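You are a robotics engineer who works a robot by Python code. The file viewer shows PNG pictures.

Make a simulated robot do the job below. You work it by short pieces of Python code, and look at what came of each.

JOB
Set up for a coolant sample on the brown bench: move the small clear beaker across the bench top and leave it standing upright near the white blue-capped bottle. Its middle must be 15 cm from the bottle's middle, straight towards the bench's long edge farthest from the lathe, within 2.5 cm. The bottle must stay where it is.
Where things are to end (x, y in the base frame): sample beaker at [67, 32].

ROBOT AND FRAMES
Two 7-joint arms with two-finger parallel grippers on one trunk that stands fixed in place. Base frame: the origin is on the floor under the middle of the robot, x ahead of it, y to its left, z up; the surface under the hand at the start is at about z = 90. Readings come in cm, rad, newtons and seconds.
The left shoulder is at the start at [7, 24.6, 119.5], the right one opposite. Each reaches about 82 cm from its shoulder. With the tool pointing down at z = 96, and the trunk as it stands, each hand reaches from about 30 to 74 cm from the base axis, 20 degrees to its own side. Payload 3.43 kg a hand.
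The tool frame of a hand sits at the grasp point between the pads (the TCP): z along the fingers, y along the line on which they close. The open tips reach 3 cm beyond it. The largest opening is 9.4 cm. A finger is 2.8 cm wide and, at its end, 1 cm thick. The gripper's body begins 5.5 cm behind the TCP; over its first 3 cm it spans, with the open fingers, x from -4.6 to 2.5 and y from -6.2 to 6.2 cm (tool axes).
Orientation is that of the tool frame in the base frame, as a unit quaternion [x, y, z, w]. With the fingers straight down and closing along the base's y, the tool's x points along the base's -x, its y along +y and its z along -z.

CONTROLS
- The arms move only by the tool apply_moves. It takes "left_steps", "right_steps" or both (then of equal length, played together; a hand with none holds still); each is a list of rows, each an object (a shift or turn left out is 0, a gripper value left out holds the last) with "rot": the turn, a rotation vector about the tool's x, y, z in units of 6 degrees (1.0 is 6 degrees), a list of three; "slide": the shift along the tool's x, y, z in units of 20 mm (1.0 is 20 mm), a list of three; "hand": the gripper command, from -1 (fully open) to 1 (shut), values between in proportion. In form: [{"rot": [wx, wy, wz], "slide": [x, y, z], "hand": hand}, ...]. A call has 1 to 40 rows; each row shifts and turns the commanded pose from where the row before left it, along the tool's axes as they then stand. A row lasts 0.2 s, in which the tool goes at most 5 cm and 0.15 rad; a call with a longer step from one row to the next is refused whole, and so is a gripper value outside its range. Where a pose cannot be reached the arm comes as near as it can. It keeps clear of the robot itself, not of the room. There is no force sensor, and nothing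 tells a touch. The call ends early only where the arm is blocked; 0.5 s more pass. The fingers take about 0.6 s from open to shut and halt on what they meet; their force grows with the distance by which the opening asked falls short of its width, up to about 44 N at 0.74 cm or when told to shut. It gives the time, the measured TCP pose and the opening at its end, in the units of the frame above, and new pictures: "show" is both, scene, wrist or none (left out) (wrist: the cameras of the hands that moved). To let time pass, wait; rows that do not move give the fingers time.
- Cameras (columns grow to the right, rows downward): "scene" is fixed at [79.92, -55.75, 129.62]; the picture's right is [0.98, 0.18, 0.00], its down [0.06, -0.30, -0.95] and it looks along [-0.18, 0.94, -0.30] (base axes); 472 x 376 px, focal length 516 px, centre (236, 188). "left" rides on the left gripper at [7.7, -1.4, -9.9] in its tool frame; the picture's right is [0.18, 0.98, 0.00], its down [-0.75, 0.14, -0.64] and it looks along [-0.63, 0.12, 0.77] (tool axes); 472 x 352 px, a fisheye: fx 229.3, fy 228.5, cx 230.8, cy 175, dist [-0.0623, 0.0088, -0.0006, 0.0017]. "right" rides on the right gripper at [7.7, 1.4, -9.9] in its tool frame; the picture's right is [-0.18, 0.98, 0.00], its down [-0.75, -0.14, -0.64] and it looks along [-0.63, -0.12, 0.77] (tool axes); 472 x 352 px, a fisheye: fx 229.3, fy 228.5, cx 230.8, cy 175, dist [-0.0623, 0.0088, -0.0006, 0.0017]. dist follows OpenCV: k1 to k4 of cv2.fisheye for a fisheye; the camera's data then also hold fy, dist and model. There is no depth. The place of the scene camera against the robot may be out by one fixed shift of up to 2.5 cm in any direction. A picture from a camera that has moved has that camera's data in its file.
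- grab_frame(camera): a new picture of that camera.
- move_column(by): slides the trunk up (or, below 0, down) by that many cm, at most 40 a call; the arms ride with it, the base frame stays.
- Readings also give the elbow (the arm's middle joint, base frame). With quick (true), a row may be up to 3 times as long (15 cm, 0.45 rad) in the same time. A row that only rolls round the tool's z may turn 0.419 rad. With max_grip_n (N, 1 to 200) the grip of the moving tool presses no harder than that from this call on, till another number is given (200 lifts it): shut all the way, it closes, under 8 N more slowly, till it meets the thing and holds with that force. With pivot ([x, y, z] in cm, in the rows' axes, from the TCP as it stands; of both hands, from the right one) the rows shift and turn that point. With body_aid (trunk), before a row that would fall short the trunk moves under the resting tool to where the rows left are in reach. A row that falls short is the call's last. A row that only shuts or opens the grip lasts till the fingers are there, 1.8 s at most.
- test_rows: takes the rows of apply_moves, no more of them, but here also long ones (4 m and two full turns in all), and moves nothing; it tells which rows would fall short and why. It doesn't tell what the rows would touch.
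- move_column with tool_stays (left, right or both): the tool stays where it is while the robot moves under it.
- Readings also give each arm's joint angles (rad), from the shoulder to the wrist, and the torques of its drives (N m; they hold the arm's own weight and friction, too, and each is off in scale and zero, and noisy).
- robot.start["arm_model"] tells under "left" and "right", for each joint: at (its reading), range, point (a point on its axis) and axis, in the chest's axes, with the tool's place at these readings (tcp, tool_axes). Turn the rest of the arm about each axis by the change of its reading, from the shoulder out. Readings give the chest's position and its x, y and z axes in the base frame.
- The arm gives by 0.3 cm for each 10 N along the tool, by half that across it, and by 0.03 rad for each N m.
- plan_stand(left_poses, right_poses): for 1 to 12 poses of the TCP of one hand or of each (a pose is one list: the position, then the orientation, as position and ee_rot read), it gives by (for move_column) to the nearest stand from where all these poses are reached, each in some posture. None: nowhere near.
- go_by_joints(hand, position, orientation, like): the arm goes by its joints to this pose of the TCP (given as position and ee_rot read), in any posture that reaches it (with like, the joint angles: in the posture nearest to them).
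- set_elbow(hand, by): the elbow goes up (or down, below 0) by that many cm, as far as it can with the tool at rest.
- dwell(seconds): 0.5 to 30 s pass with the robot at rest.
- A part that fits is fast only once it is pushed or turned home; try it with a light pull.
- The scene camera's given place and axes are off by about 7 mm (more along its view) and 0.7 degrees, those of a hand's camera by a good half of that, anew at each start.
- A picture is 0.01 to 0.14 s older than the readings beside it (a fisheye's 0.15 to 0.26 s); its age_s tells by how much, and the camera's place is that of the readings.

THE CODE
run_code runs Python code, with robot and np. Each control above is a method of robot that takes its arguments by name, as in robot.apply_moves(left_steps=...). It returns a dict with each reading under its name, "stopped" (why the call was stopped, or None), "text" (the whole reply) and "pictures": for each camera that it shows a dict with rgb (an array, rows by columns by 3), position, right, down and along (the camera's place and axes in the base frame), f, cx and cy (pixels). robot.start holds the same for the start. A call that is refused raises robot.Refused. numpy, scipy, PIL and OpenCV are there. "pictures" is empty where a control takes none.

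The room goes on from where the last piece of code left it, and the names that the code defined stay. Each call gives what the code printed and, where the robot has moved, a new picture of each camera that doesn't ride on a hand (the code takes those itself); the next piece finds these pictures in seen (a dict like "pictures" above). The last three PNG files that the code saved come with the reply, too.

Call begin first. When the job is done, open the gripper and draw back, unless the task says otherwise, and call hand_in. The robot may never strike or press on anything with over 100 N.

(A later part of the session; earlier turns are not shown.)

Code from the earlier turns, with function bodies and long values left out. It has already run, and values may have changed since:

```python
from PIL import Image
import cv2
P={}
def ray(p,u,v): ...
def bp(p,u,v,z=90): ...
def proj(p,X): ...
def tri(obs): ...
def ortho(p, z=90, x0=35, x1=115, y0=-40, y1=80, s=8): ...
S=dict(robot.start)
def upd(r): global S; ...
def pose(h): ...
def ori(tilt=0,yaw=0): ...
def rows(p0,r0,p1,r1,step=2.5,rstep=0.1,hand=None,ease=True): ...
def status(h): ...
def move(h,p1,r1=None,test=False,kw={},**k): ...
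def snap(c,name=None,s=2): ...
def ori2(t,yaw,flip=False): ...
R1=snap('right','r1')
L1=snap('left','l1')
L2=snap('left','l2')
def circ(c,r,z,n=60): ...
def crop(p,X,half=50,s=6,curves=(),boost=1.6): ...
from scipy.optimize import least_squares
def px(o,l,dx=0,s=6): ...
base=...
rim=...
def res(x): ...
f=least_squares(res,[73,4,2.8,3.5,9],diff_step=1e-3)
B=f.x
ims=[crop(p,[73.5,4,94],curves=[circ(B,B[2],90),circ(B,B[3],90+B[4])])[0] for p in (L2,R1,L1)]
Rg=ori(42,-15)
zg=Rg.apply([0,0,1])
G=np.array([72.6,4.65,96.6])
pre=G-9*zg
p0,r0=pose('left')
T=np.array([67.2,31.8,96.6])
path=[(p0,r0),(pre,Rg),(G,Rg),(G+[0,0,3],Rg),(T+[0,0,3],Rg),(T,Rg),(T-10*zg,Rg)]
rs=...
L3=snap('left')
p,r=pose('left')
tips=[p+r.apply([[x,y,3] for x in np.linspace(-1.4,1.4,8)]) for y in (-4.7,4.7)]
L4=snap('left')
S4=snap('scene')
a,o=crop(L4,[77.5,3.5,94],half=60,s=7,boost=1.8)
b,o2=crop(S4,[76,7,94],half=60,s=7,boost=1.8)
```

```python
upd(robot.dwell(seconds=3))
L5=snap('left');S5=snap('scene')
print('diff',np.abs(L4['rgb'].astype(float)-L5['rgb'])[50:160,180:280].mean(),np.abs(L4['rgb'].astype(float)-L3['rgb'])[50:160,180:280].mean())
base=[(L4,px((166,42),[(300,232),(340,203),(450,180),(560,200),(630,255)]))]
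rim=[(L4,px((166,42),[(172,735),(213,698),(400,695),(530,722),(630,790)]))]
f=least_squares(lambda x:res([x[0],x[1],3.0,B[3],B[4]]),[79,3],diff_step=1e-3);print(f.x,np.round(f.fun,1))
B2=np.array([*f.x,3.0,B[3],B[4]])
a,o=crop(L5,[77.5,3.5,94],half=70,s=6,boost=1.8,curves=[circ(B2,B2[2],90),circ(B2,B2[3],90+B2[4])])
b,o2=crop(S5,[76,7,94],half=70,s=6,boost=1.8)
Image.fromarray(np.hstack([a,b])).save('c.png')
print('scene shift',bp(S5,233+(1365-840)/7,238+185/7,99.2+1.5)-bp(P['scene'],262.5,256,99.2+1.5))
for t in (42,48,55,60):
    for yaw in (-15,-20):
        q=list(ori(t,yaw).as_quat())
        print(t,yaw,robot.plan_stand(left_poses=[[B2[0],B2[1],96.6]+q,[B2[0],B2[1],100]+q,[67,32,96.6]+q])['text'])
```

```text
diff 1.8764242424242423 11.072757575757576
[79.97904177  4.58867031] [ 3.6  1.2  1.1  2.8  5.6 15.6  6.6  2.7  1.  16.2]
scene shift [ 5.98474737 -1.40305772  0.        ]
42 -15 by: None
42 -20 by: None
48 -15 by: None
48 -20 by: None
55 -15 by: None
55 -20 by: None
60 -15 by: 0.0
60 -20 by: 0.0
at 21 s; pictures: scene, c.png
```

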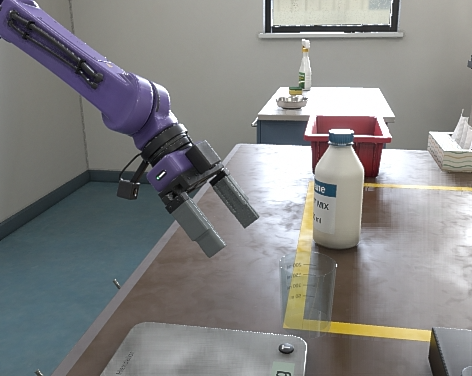

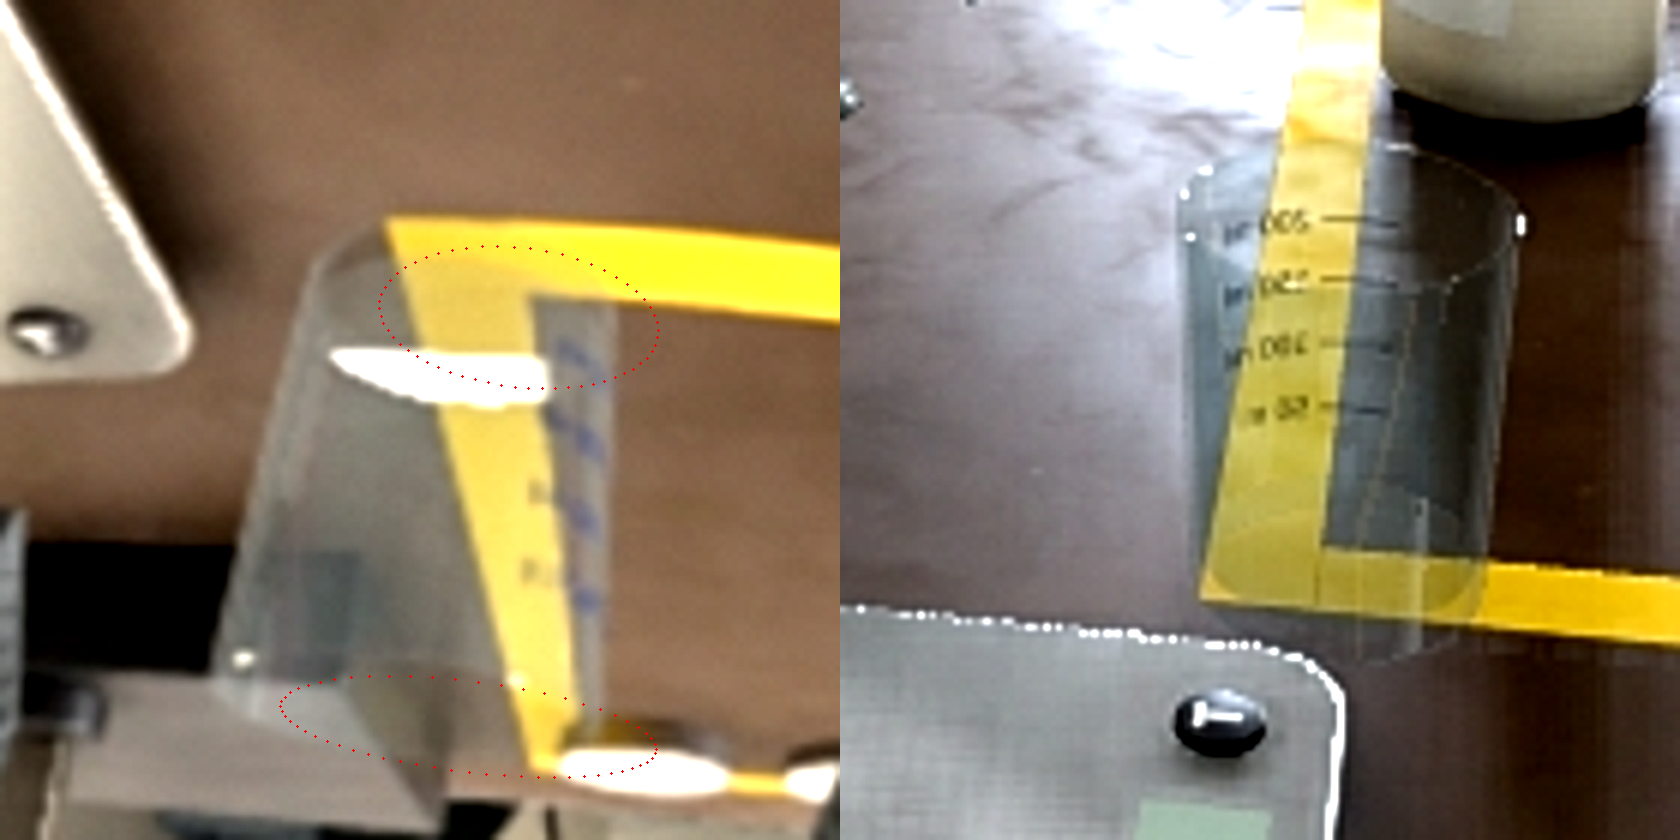

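```python
base=[(L4,px((166,42),[(300,232),(340,203),(450,180),(560,200),(630,255)],s=7))]
rim=[(L4,px((166,42),[(172,735),(213,698),(400,695),(530,722),(630,790)],s=7))]
f=least_squares(lambda x:res([x[0],x[1],3.0,B[3],B[4]]),[79,3],diff_step=1e-3);print(f.x,np.round(f.fun,1))
B2=np.array([*f.x,3.0,B[3],B[4]])
a,o=crop(L5,[77.5,3.5,94],half=70,s=6,boost=1.8,curves=[circ(B2,B2[2],90),circ(B2,B2[3],90+B2[4])])
Image.fromarray(a).save('c.png')
for t in (42,46,50,54,58,62):
    o=[]
    for yaw in (-15,-20):
        q=list(ori(t,yaw).as_quat())
        o.append([robot.plan_stand(left_poses=[[B2[0],B2[1],z]+q])['text'] for z in (96.8,100)])
    for yaw in (15,22):
        q=list(ori(t,yaw).as_quat())
        o.append([robot.plan_stand(right_poses=[[B2[0],B2[1],z]+q])['text'] for z in (96.8,)])
    print(t,o)
for t in (46,50,54,58):
    print(t);move('left',[B2[0],B2[1],96.8],ori(t,-17),test=True,ease=False)
```

```text
[78.81946178  3.48324896] [0.8 0.5 0.4 0.2 0.2 0.5 0.1 0.1 0.  0.7]
42 [['by: None', 'by: None'], ['by: None', 'by: None'], ['by: None'], ['by: None']]
46 [['by: None', 'by: None'], ['by: None', 'by: None'], ['by: None'], ['by: None']]
50 [['by: None', 'by: None'], ['by: None', 'by: None'], ['by: None'], ['by: None']]
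54 [['by: None', 'by: 0.0'], ['by: None', 'by: 0.0'], ['by: None'], ['by: None']]
58 [['by: 0.0', 'by: 0.0'], ['by: 0.0', 'by: 0.0'], ['by: None'], ['by: None']]
62 [['by: 0.0', 'by: 0.0'], ['by: 0.0', 'by: 0.0'], ['by: None'], ['by: None']]
46
every row is in reach
50
every row is in reach
54
every row is in reach
58
every row is in reach
at 21 s; pictures: scene, c.png
```

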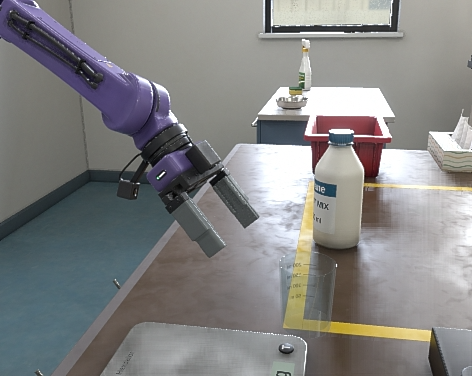

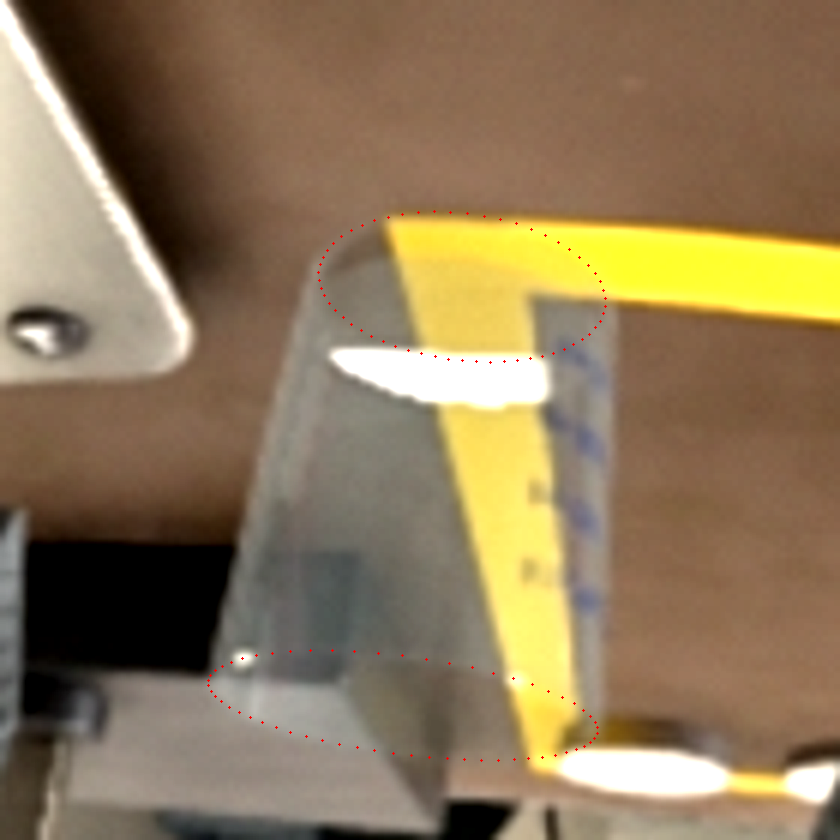

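```python
Rg=ori(52,-17);zg=Rg.apply([0,0,1])
G=np.array([78.65,3.5,96.8]);pre=G-9*zg
p0,r0=pose('left')
T=np.array([67.2,31.8,96.8])
path=[(p0,r0),(pre,Rg),(G,Rg),(G+[-1,0.5,3],Rg),(np.array([68,10,99.8]),Rg),(T+[0,0,3],Rg),(T,Rg),(T-10*zg,Rg)]
rs=[]
for a,b in zip(path[:-1],path[1:]): rs+=rows(*a,*b,step=4,ease=False)
print(len(rs),robot.test_rows(left_steps=rs)['text'])
move('left',pre,Rg,step=1.5,rstep=0.05)
upd(robot.dwell(seconds=1))
def look(Bx,half=130,s=4):
    L=snap('left')
    p,r=pose('left')
    tips=[p+r.apply([[x,y,3] for x in np.linspace(-1.4,1.4,8)]) for y in (-S['left_gripper_width']/2,S['left_gripper_width']/2)]
    a,o=crop(L,p+r.apply([0,0,3]),half=half,s=s,curves=[circ(Bx,Bx[2],90),circ(Bx,Bx[3],90+Bx[4])]+tips,boost=1.3)
    print(o);Image.fromarray(a).save('c.png');return L
L6=look(B2)
```

```text
19 every row is in reach
left [ 72.09   5.53 102.26] z [ 0.751 -0.23  -0.619] y [ 0.289  0.957 -0.005] w 9.41 q [2.358, -0.216, 0.183, 1.326, 0.269, -0.126, -0.192] elb [29.09, 17.67, 129.4] chest [0.04, -0.01, 111.49] stopped None
(102, 9)
at 23 s; pictures: scene, c.png
```

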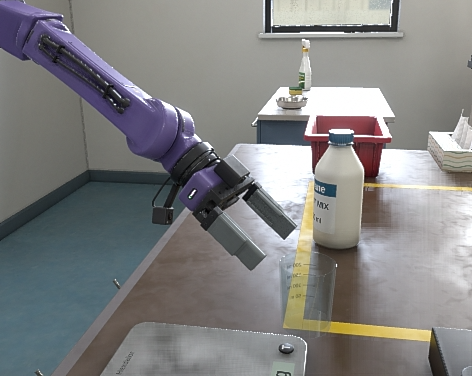

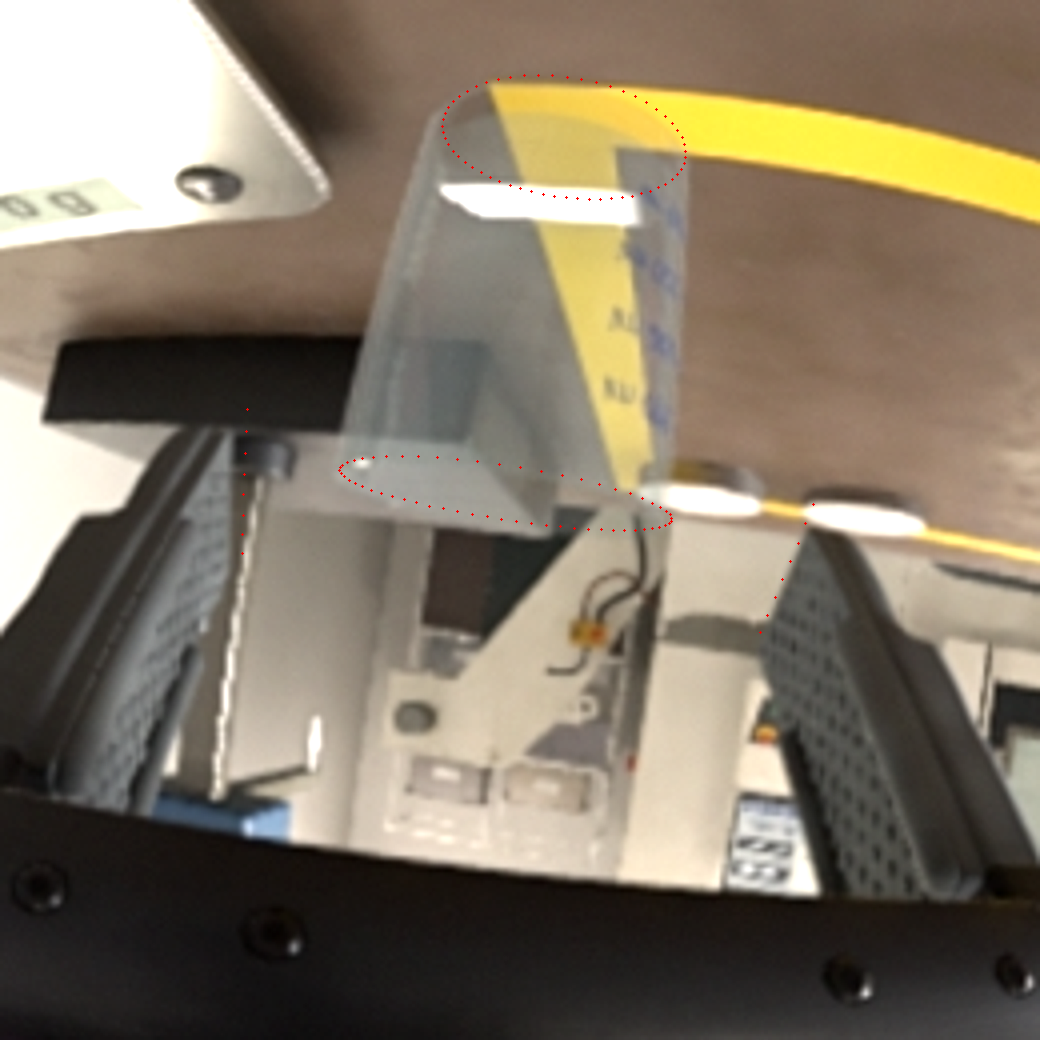

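```python
move('left',G,Rg,step=1.0)
upd(robot.dwell(seconds=0.6))
L7=look(B2,half=170,s=3)
```

```text
left [78.68  3.5  96.98] z [ 0.753 -0.236 -0.614] y [ 0.298  0.955 -0.002] w 9.41 q [1.97, -0.288, 0.051, 0.803, 0.29, -0.284, -0.098] elb [33.62, 16.24, 119.45] chest [0.02, -0.02, 111.49] stopped None
(59, -30)
at 27 s; pictures: scene, c.png
```

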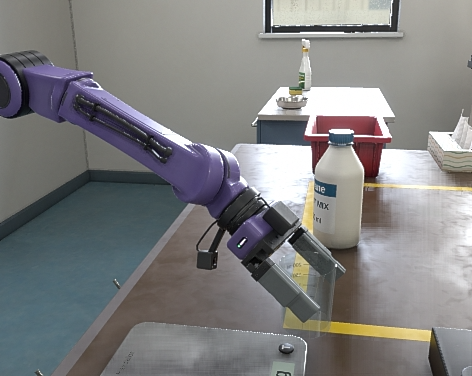

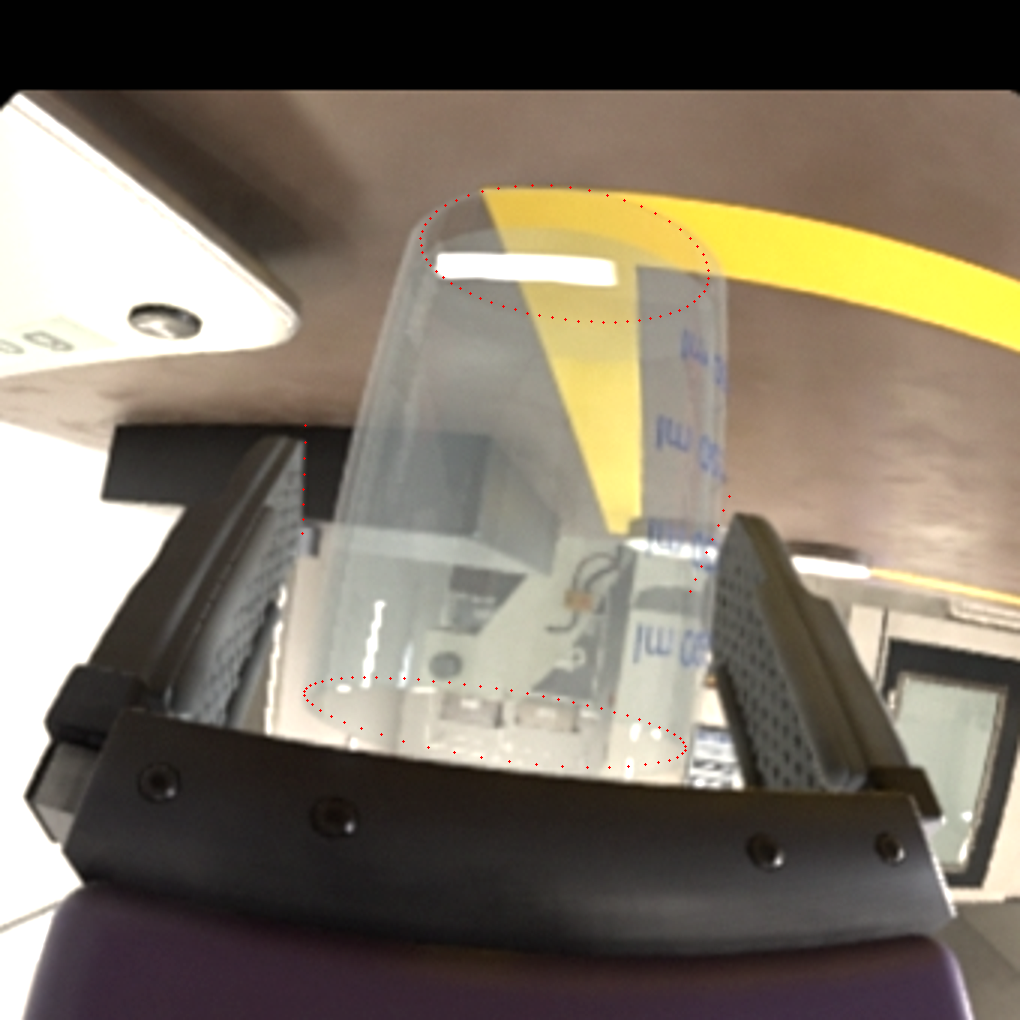

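```python
r=upd(robot.apply_moves(left_steps=[{'slide':[0,0.06,0]}]))
r=upd(robot.apply_moves(left_steps=[{'hand':1}],max_grip_n=7.5));status('left')
upd(robot.dwell(seconds=1));status('left')
Gp,Gr=pose('left')
L8=look(B2,half=170,s=3)
```

```text
left [78.7   3.54 96.97] z [ 0.753 -0.236 -0.614] y [ 0.298  0.955 -0.002] w 7.48 q [1.965, -0.286, 0.051, 0.796, 0.288, -0.288, -0.098] elb [33.83, 16.06, 119.16] chest [0.02, -0.02, 111.49] stopped None
left [78.7   3.54 96.96] z [ 0.753 -0.236 -0.614] y [ 0.298  0.955 -0.002] w 7.48 q [1.965, -0.286, 0.051, 0.796, 0.288, -0.288, -0.098] elb [33.83, 16.06, 119.16] chest [0.01, -0.02, 111.49] stopped None
(62, -29)
at 30 s; pictures: scene, c.png
```

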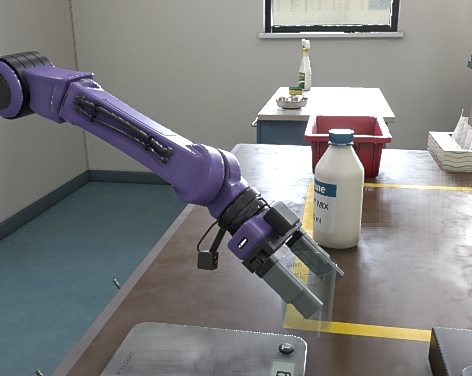

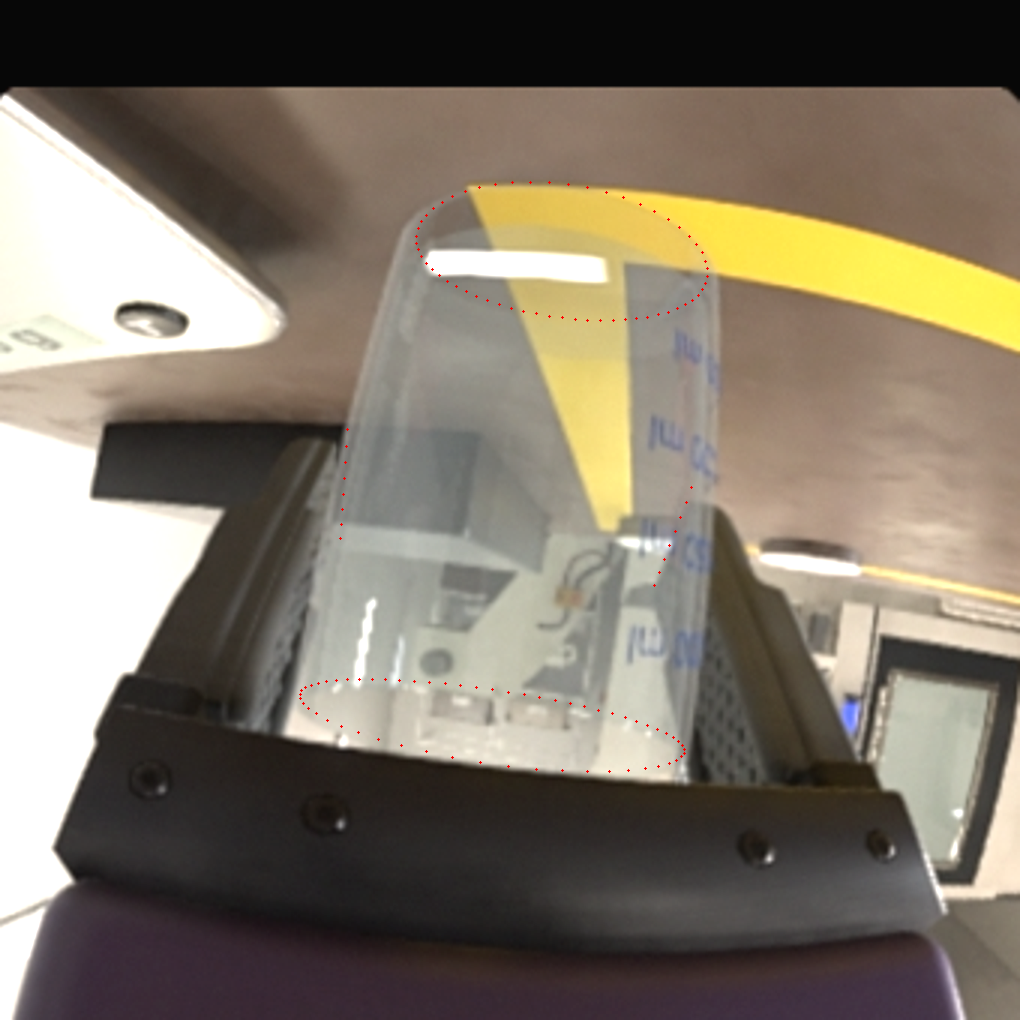

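```python
move('left',Gp+[0,0,3],Gr,step=0.7)
upd(robot.dwell(seconds=0.8))
L9=snap('left');S9=snap('scene')
a=np.hstack([L8['rgb'][:260,110:350],L9['rgb'][:260,110:350],S9['rgb'][116:376,180:420]])
Image.fromarray(a).resize((a.shape[1]*2,a.shape[0]*2),Image.LANCZOS).save('c.png');status('left')
```

```text
left [78.58  3.64 99.95] z [ 0.753 -0.235 -0.614] y [ 0.296  0.955 -0.003] w 7.48 q [2.028, -0.284, 0.058, 0.817, 0.298, -0.333, -0.077] elb [33.24, 16.38, 121.18] chest [0.02, -0.02, 111.49] stopped None
left [78.59  3.63 99.95] z [ 0.753 -0.236 -0.614] y [ 0.298  0.955 -0.002] w 7.48 q [2.028, -0.284, 0.058, 0.817, 0.298, -0.333, -0.075] elb [33.24, 16.38, 121.18] chest [0.03, -0.02, 111.49] stopped None
at 33 s; pictures: scene, c.png
```

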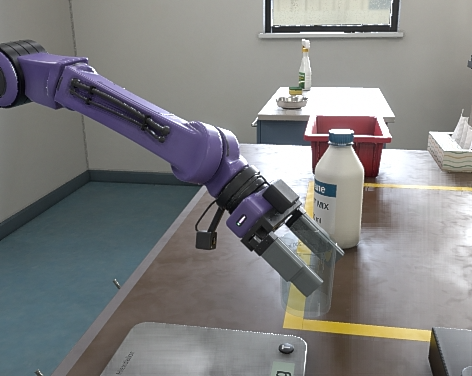

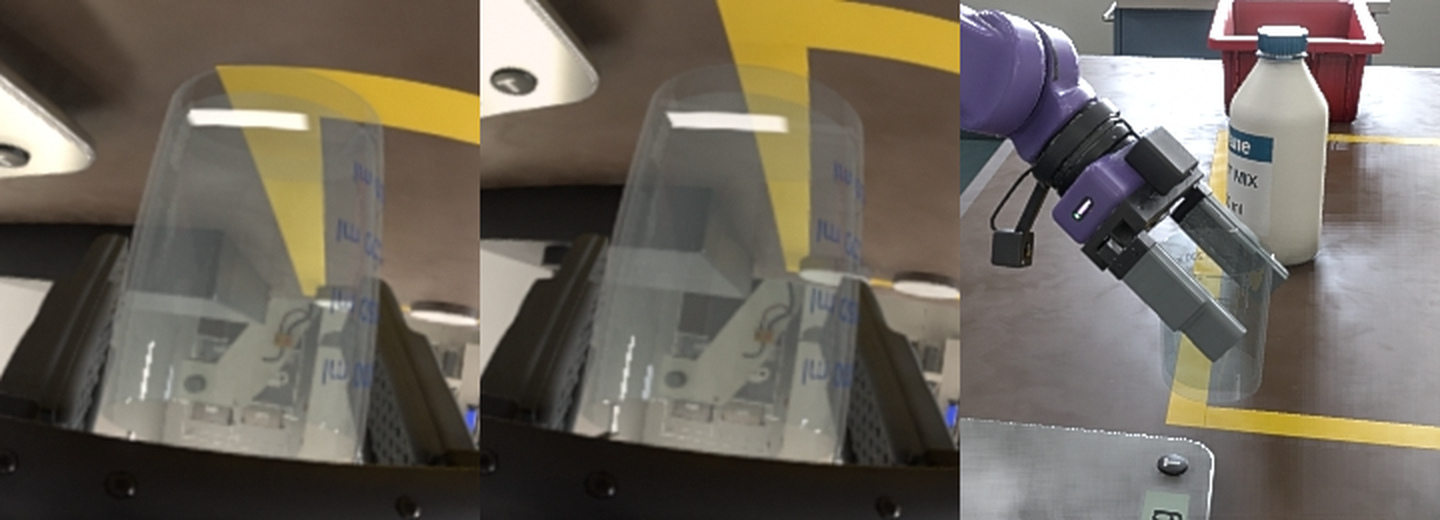

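```python
move('left',[68.5,12,100],Gr,step=1.5)
move('left',[67.1,31.9,100],Gr,step=1.5)
upd(robot.dwell(seconds=0.8))
L10=snap('left','l10');S10=snap('scene')
a=np.hstack([L8['rgb'][:260,110:350],L10['rgb'][:260,110:350],S10['rgb'][60:320,140:380]])
Image.fromarray(a).resize((a.shape[1]*2,a.shape[0]*2),Image.LANCZOS).save('c.png');status('left')
```

```text
left [68.65 11.92 99.9 ] z [ 0.753 -0.238 -0.614] y [ 0.299  0.954 -0.004] w 7.48 q [2.419, 0.023, 0.246, 1.595, 0.117, 0.065, -0.368] elb [28.26, 24.73, 131.14] chest [0.03, -0.0, 111.49] stopped None
left [ 66.91  31.91 100.1 ] z [ 0.753 -0.236 -0.614] y [ 0.298  0.955 -0.002] w 7.48 q [2.484, 0.63, 0.195, 1.639, -0.152, -0.106, -0.593] elb [23.69, 41.26, 128.5] chest [0.02, 0.01, 111.49] stopped None
left [ 66.88  31.89 100.15] z [ 0.753 -0.235 -0.614] y [ 0.296  0.955 -0.003] w 7.48 q [2.485, 0.63, 0.194, 1.641, -0.15, -0.108, -0.593] elb [23.69, 41.26, 128.5] chest [0.03, -0.0, 111.49] stopped None
at 41 s; pictures: scene, l10.png, c.png
```

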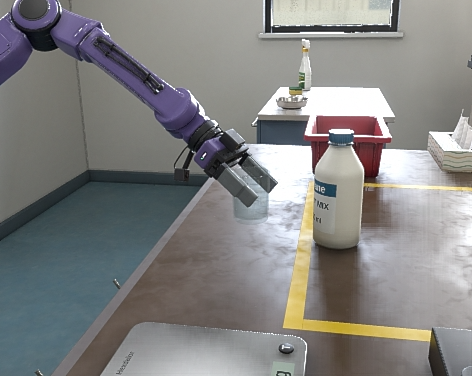

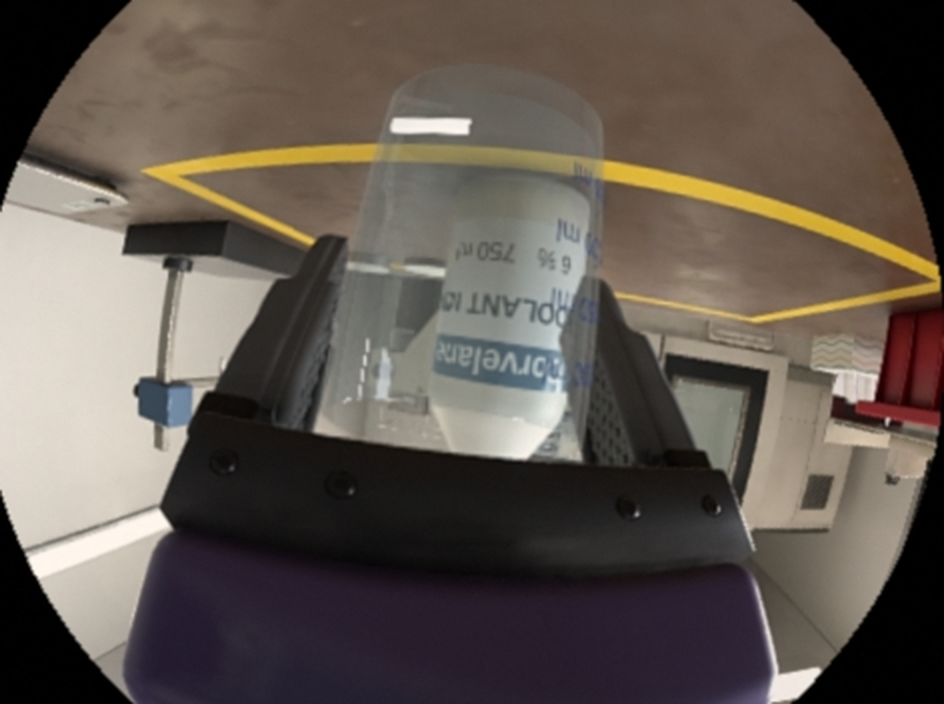

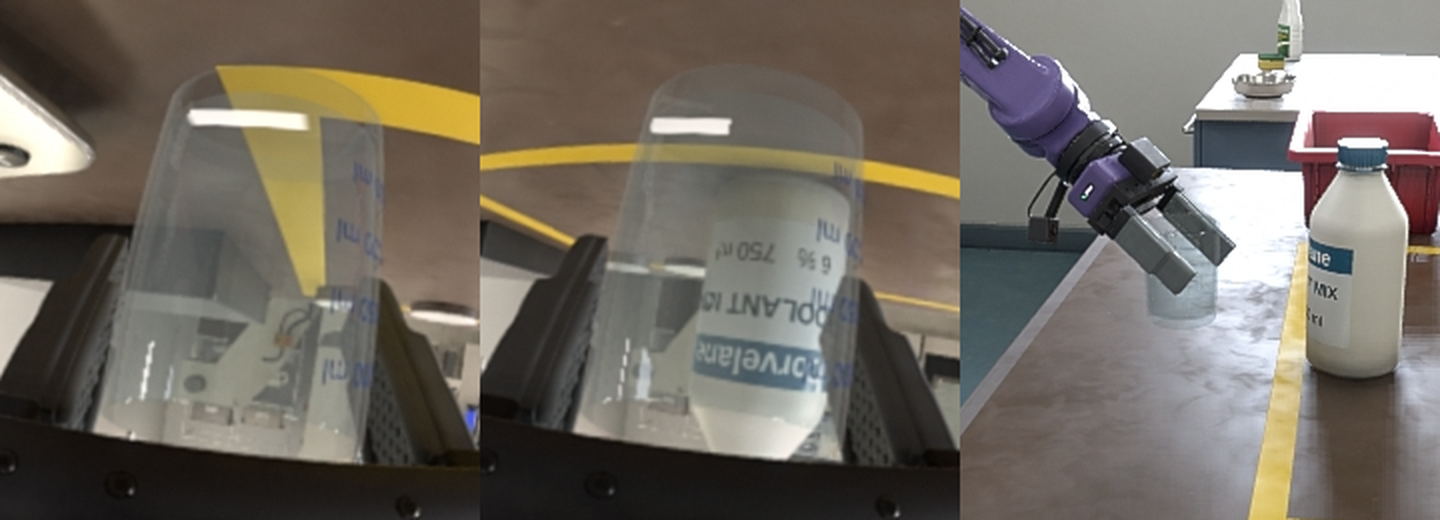

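```python
move('left',[67.2,31.8,97.6],Gr,step=0.7)
upd(robot.dwell(seconds=0.5))
p,r=pose('left')
move('left',[p[0],p[1],96.88],r,step=0.25)
upd(robot.dwell(seconds=0.7));status('left')
L11=snap('left');S11=snap('scene')
a=np.hstack([L8['rgb'][:260,110:350],L11['rgb'][:260,110:350],S11['rgb'][60:320,140:380]])
Image.fromarray(a).resize((a.shape[1]*2,a.shape[0]*2),Image.LANCZOS).save('c.png')
```

```text
left [67.18 31.86 97.63] z [ 0.753 -0.236 -0.614] y [ 0.298  0.955 -0.002] w 7.48 q [2.407, 0.649, 0.23, 1.62, -0.176, -0.063, -0.623] elb [24.84, 41.57, 127.09] chest [0.02, -0.0, 111.49] stopped None
left [67.26 31.78 96.92] z [ 0.754 -0.235 -0.613] y [0.297 0.955 0.   ] w 7.48 q [2.388, 0.658, 0.239, 1.618, -0.185, -0.049, -0.634] elb [24.95, 41.72, 126.42] chest [0.01, -0.01, 111.5] stopped None
left [67.24 31.77 96.92] z [ 0.754 -0.235 -0.613] y [0.297 0.955 0.   ] w 7.48 q [2.388, 0.658, 0.239, 1.618, -0.185, -0.049, -0.634] elb [24.95, 41.72, 126.42] chest [-0.01, -0.02, 111.49] stopped None
at 45 s; pictures: scene, c.png
```

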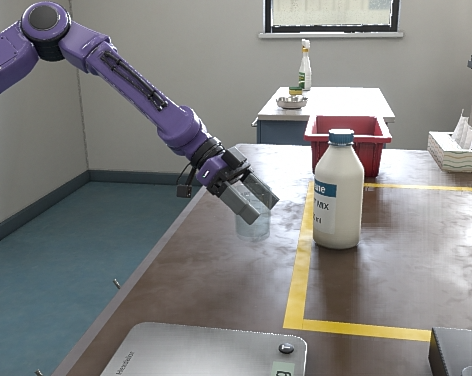

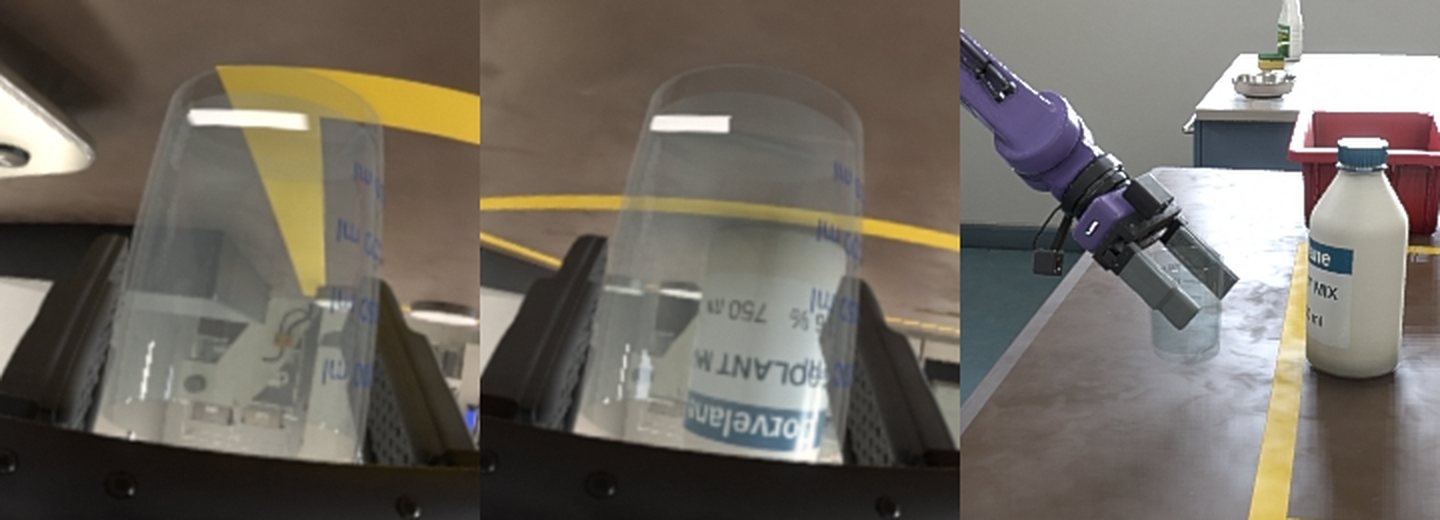

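```python
upd(robot.apply_moves(left_steps=[{'hand':-0.65},{'hand':-0.8},{'hand':-1},{},{}]));status('left')
L12=snap('left')
p,r=pose('left')
if S['left_gripper_width']>9.2:
    move('left',p-11*r.apply([0,0,1]),r,step=1.2)
upd(robot.dwell(seconds=1))
B3=np.array([67.35,31.75,3.1,3.7,B[4]])
L13=look(B3)
```

```text
left [67.4  31.72 96.69] z [ 0.754 -0.236 -0.613] y [ 0.296  0.955 -0.002] w 9.4 q [2.382, 0.656, 0.241, 1.618, -0.185, -0.047, -0.634] elb [25.09, 41.61, 126.41] chest [0.01, -0.01, 111.49] stopped None
left [ 59.1   34.42 103.6 ] z [ 0.754 -0.236 -0.613] y [ 0.296  0.955 -0.002] w 9.4 q [2.866, 0.703, -0.054, 1.936, -0.183, -0.115, -0.607] elb [15.76, 43.34, 131.95] chest [-0.0, -0.0, 111.49] stopped None
(101, 9)
at 50 s; pictures: scene, c.png
```

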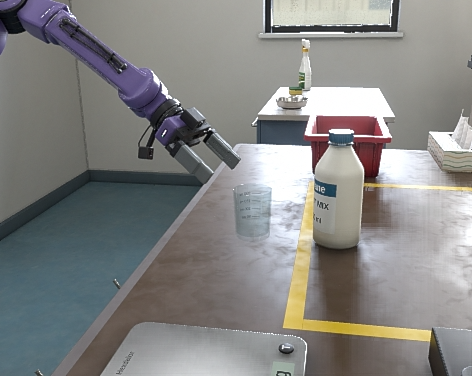

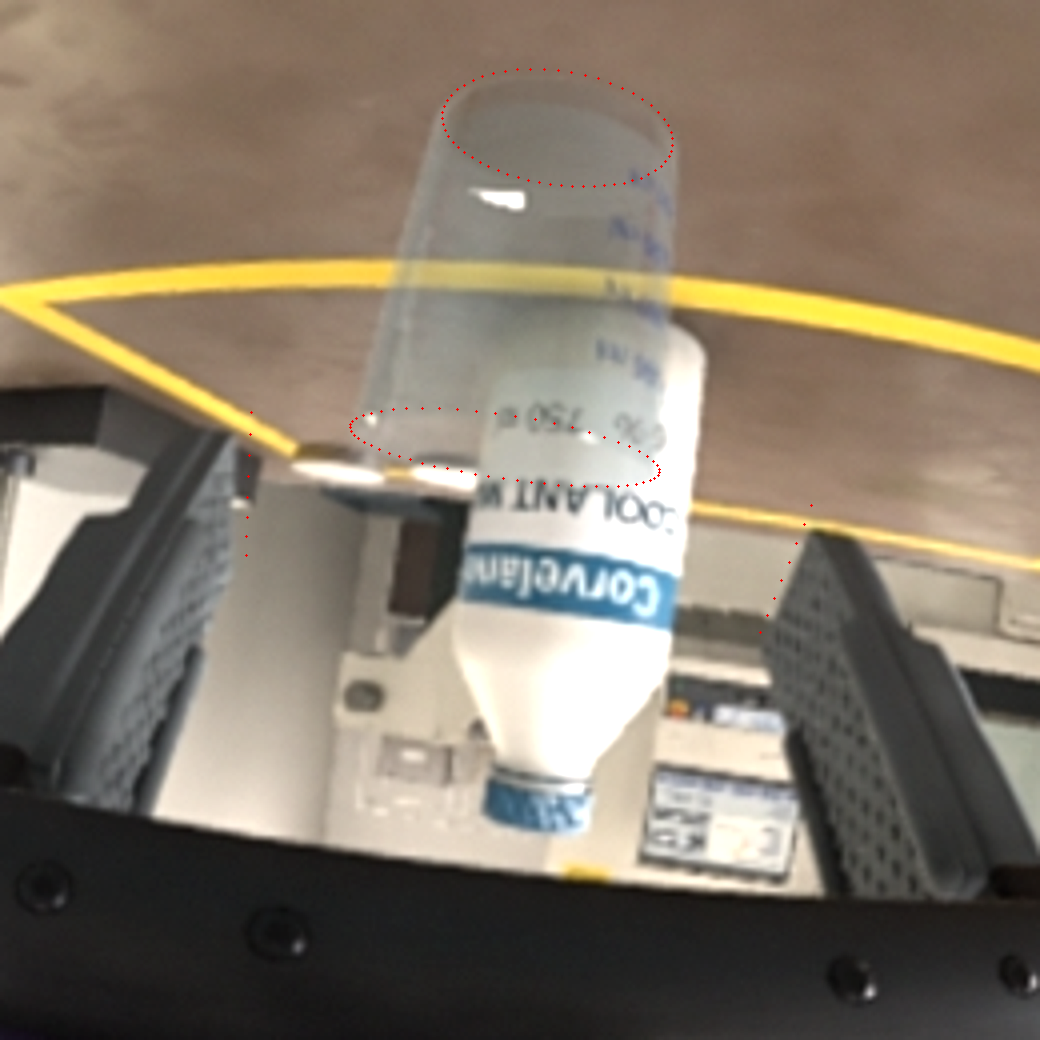

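```python
move('left',[57,33,116],ori(32,-8),step=2)
upd(robot.dwell(seconds=5))
L14=snap('left');S14=snap('scene')
print('cap',tri([(L1,209,187),(L2,380,211),(L13,101+538/4-.5,9+803/4-.5)]))
bc=[82.4,31.7]
a,o=crop(L14,[74,32,96],half=100,s=4,boost=1.3,curves=[circ(B3,B3[2],90),circ(B3,B3[3],90+B3[4]),circ(bc,4.1,90.5),circ(bc,4.1,103),circ(bc,2.1,110.3)])
b=cv2.resize(np.hstack([P['scene']['rgb'][100:300,200:400]]),(800,800),interpolation=cv2.INTER_CUBIC)
c=cv2.resize(np.hstack([S14['rgb'][100:300,200:400]]),(800,800),interpolation=cv2.INTER_CUBIC)
Image.fromarray(a).save('c.png');Image.fromarray(np.hstack([b,c])).save('d.png')
status('right')
```

```text
left [ 56.74  33.01 116.01] z [ 0.525 -0.071 -0.848] y [0.138 0.99  0.002] w 9.4 q [2.962, 0.031, -0.243, 1.696, 0.536, -0.885, -0.316] elb [15.12, 26.23, 139.44] chest [0.02, -0.0, 111.53] stopped None
cap (array([ 82.10479909,  31.61982084, 109.70668365]), [np.float64(0.06029808540042316), np.float64(0.15893339176260995), np.float64(0.1980878440468246)])
right [ 47.97 -28.06 116.1 ] z [ 0.008 -0.004 -1.   ] y [-0.004  1.    -0.004] w 9.39 q [2.951, 0.382, 0.234, 1.63, 0.091, -1.689, 0.752] elb [15.0, -34.69, 137.66] chest [0.01, -0.01, 111.53] stopped None
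at 58 s; pictures: scene, c.png, d.png
```

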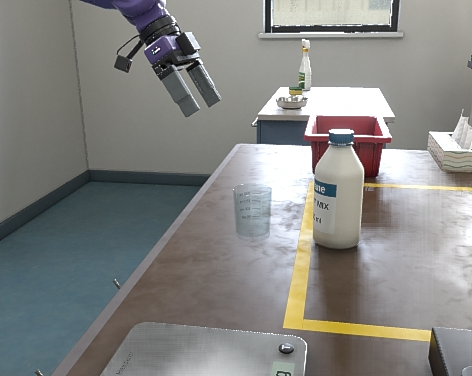

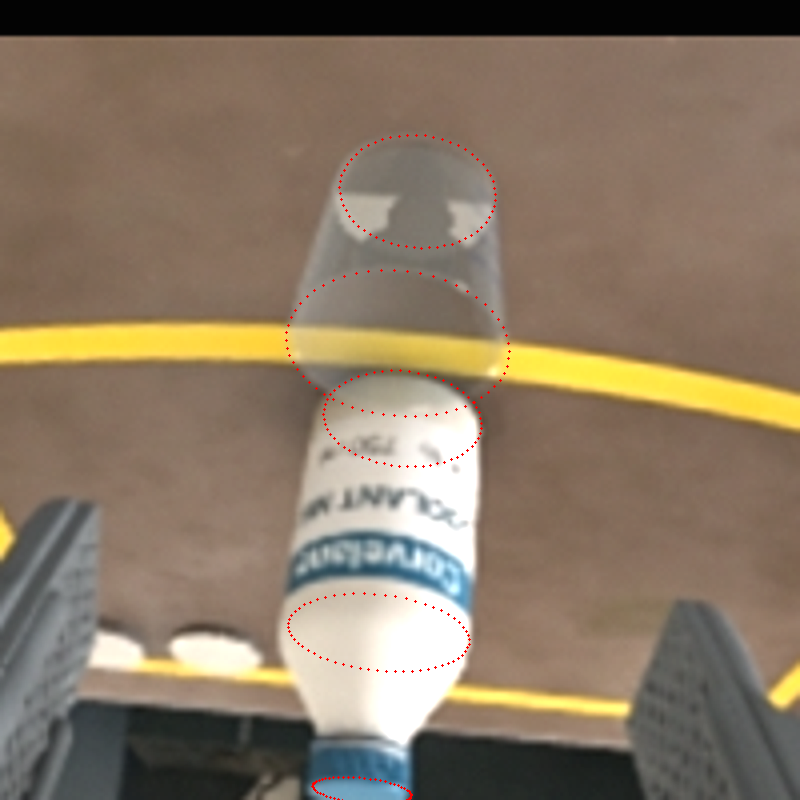

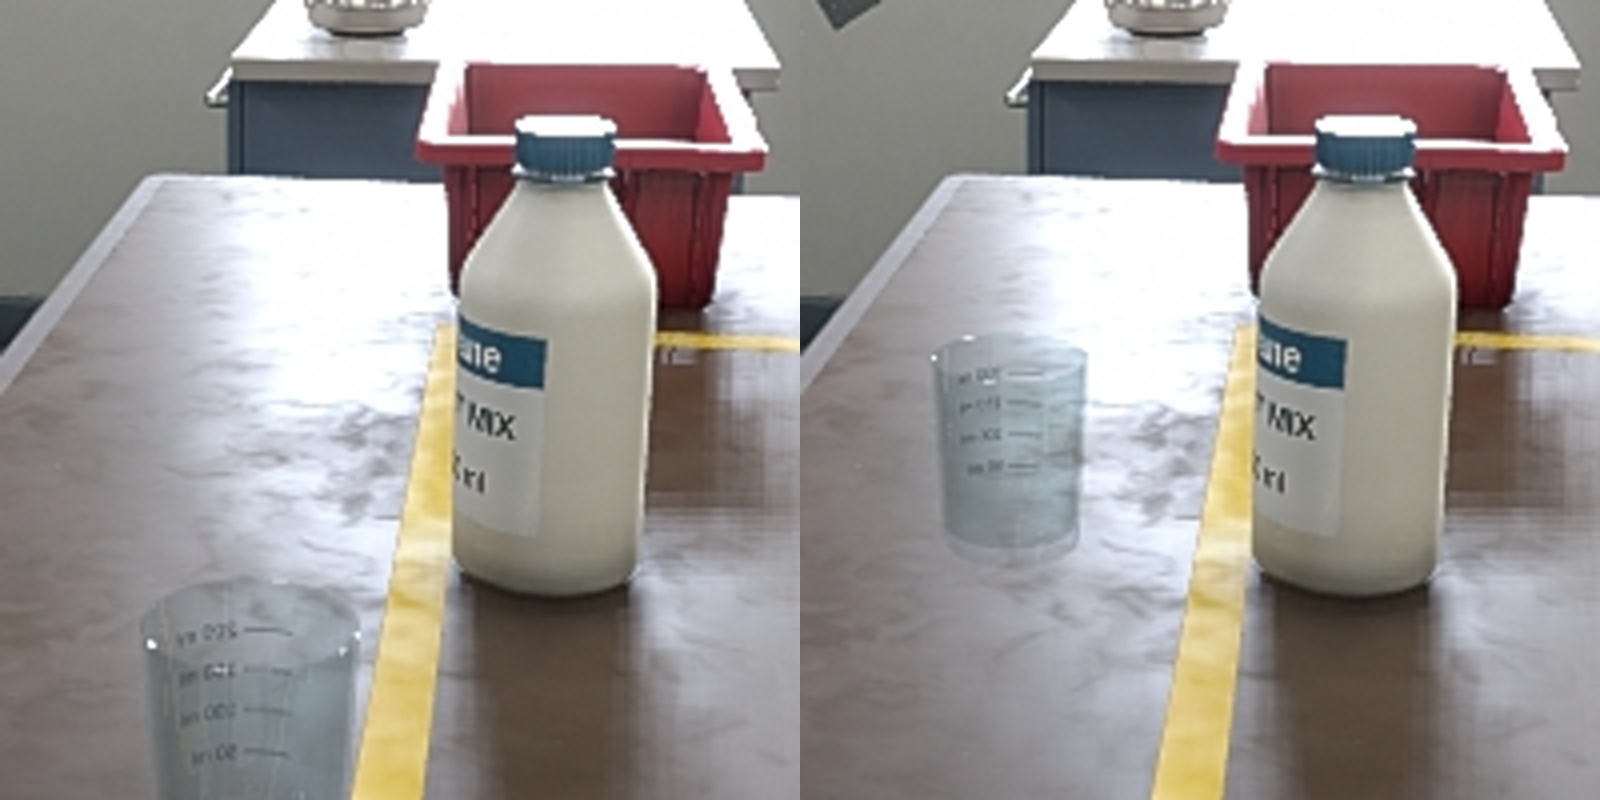

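Request:
hand_in()

```text
Handed in.
```

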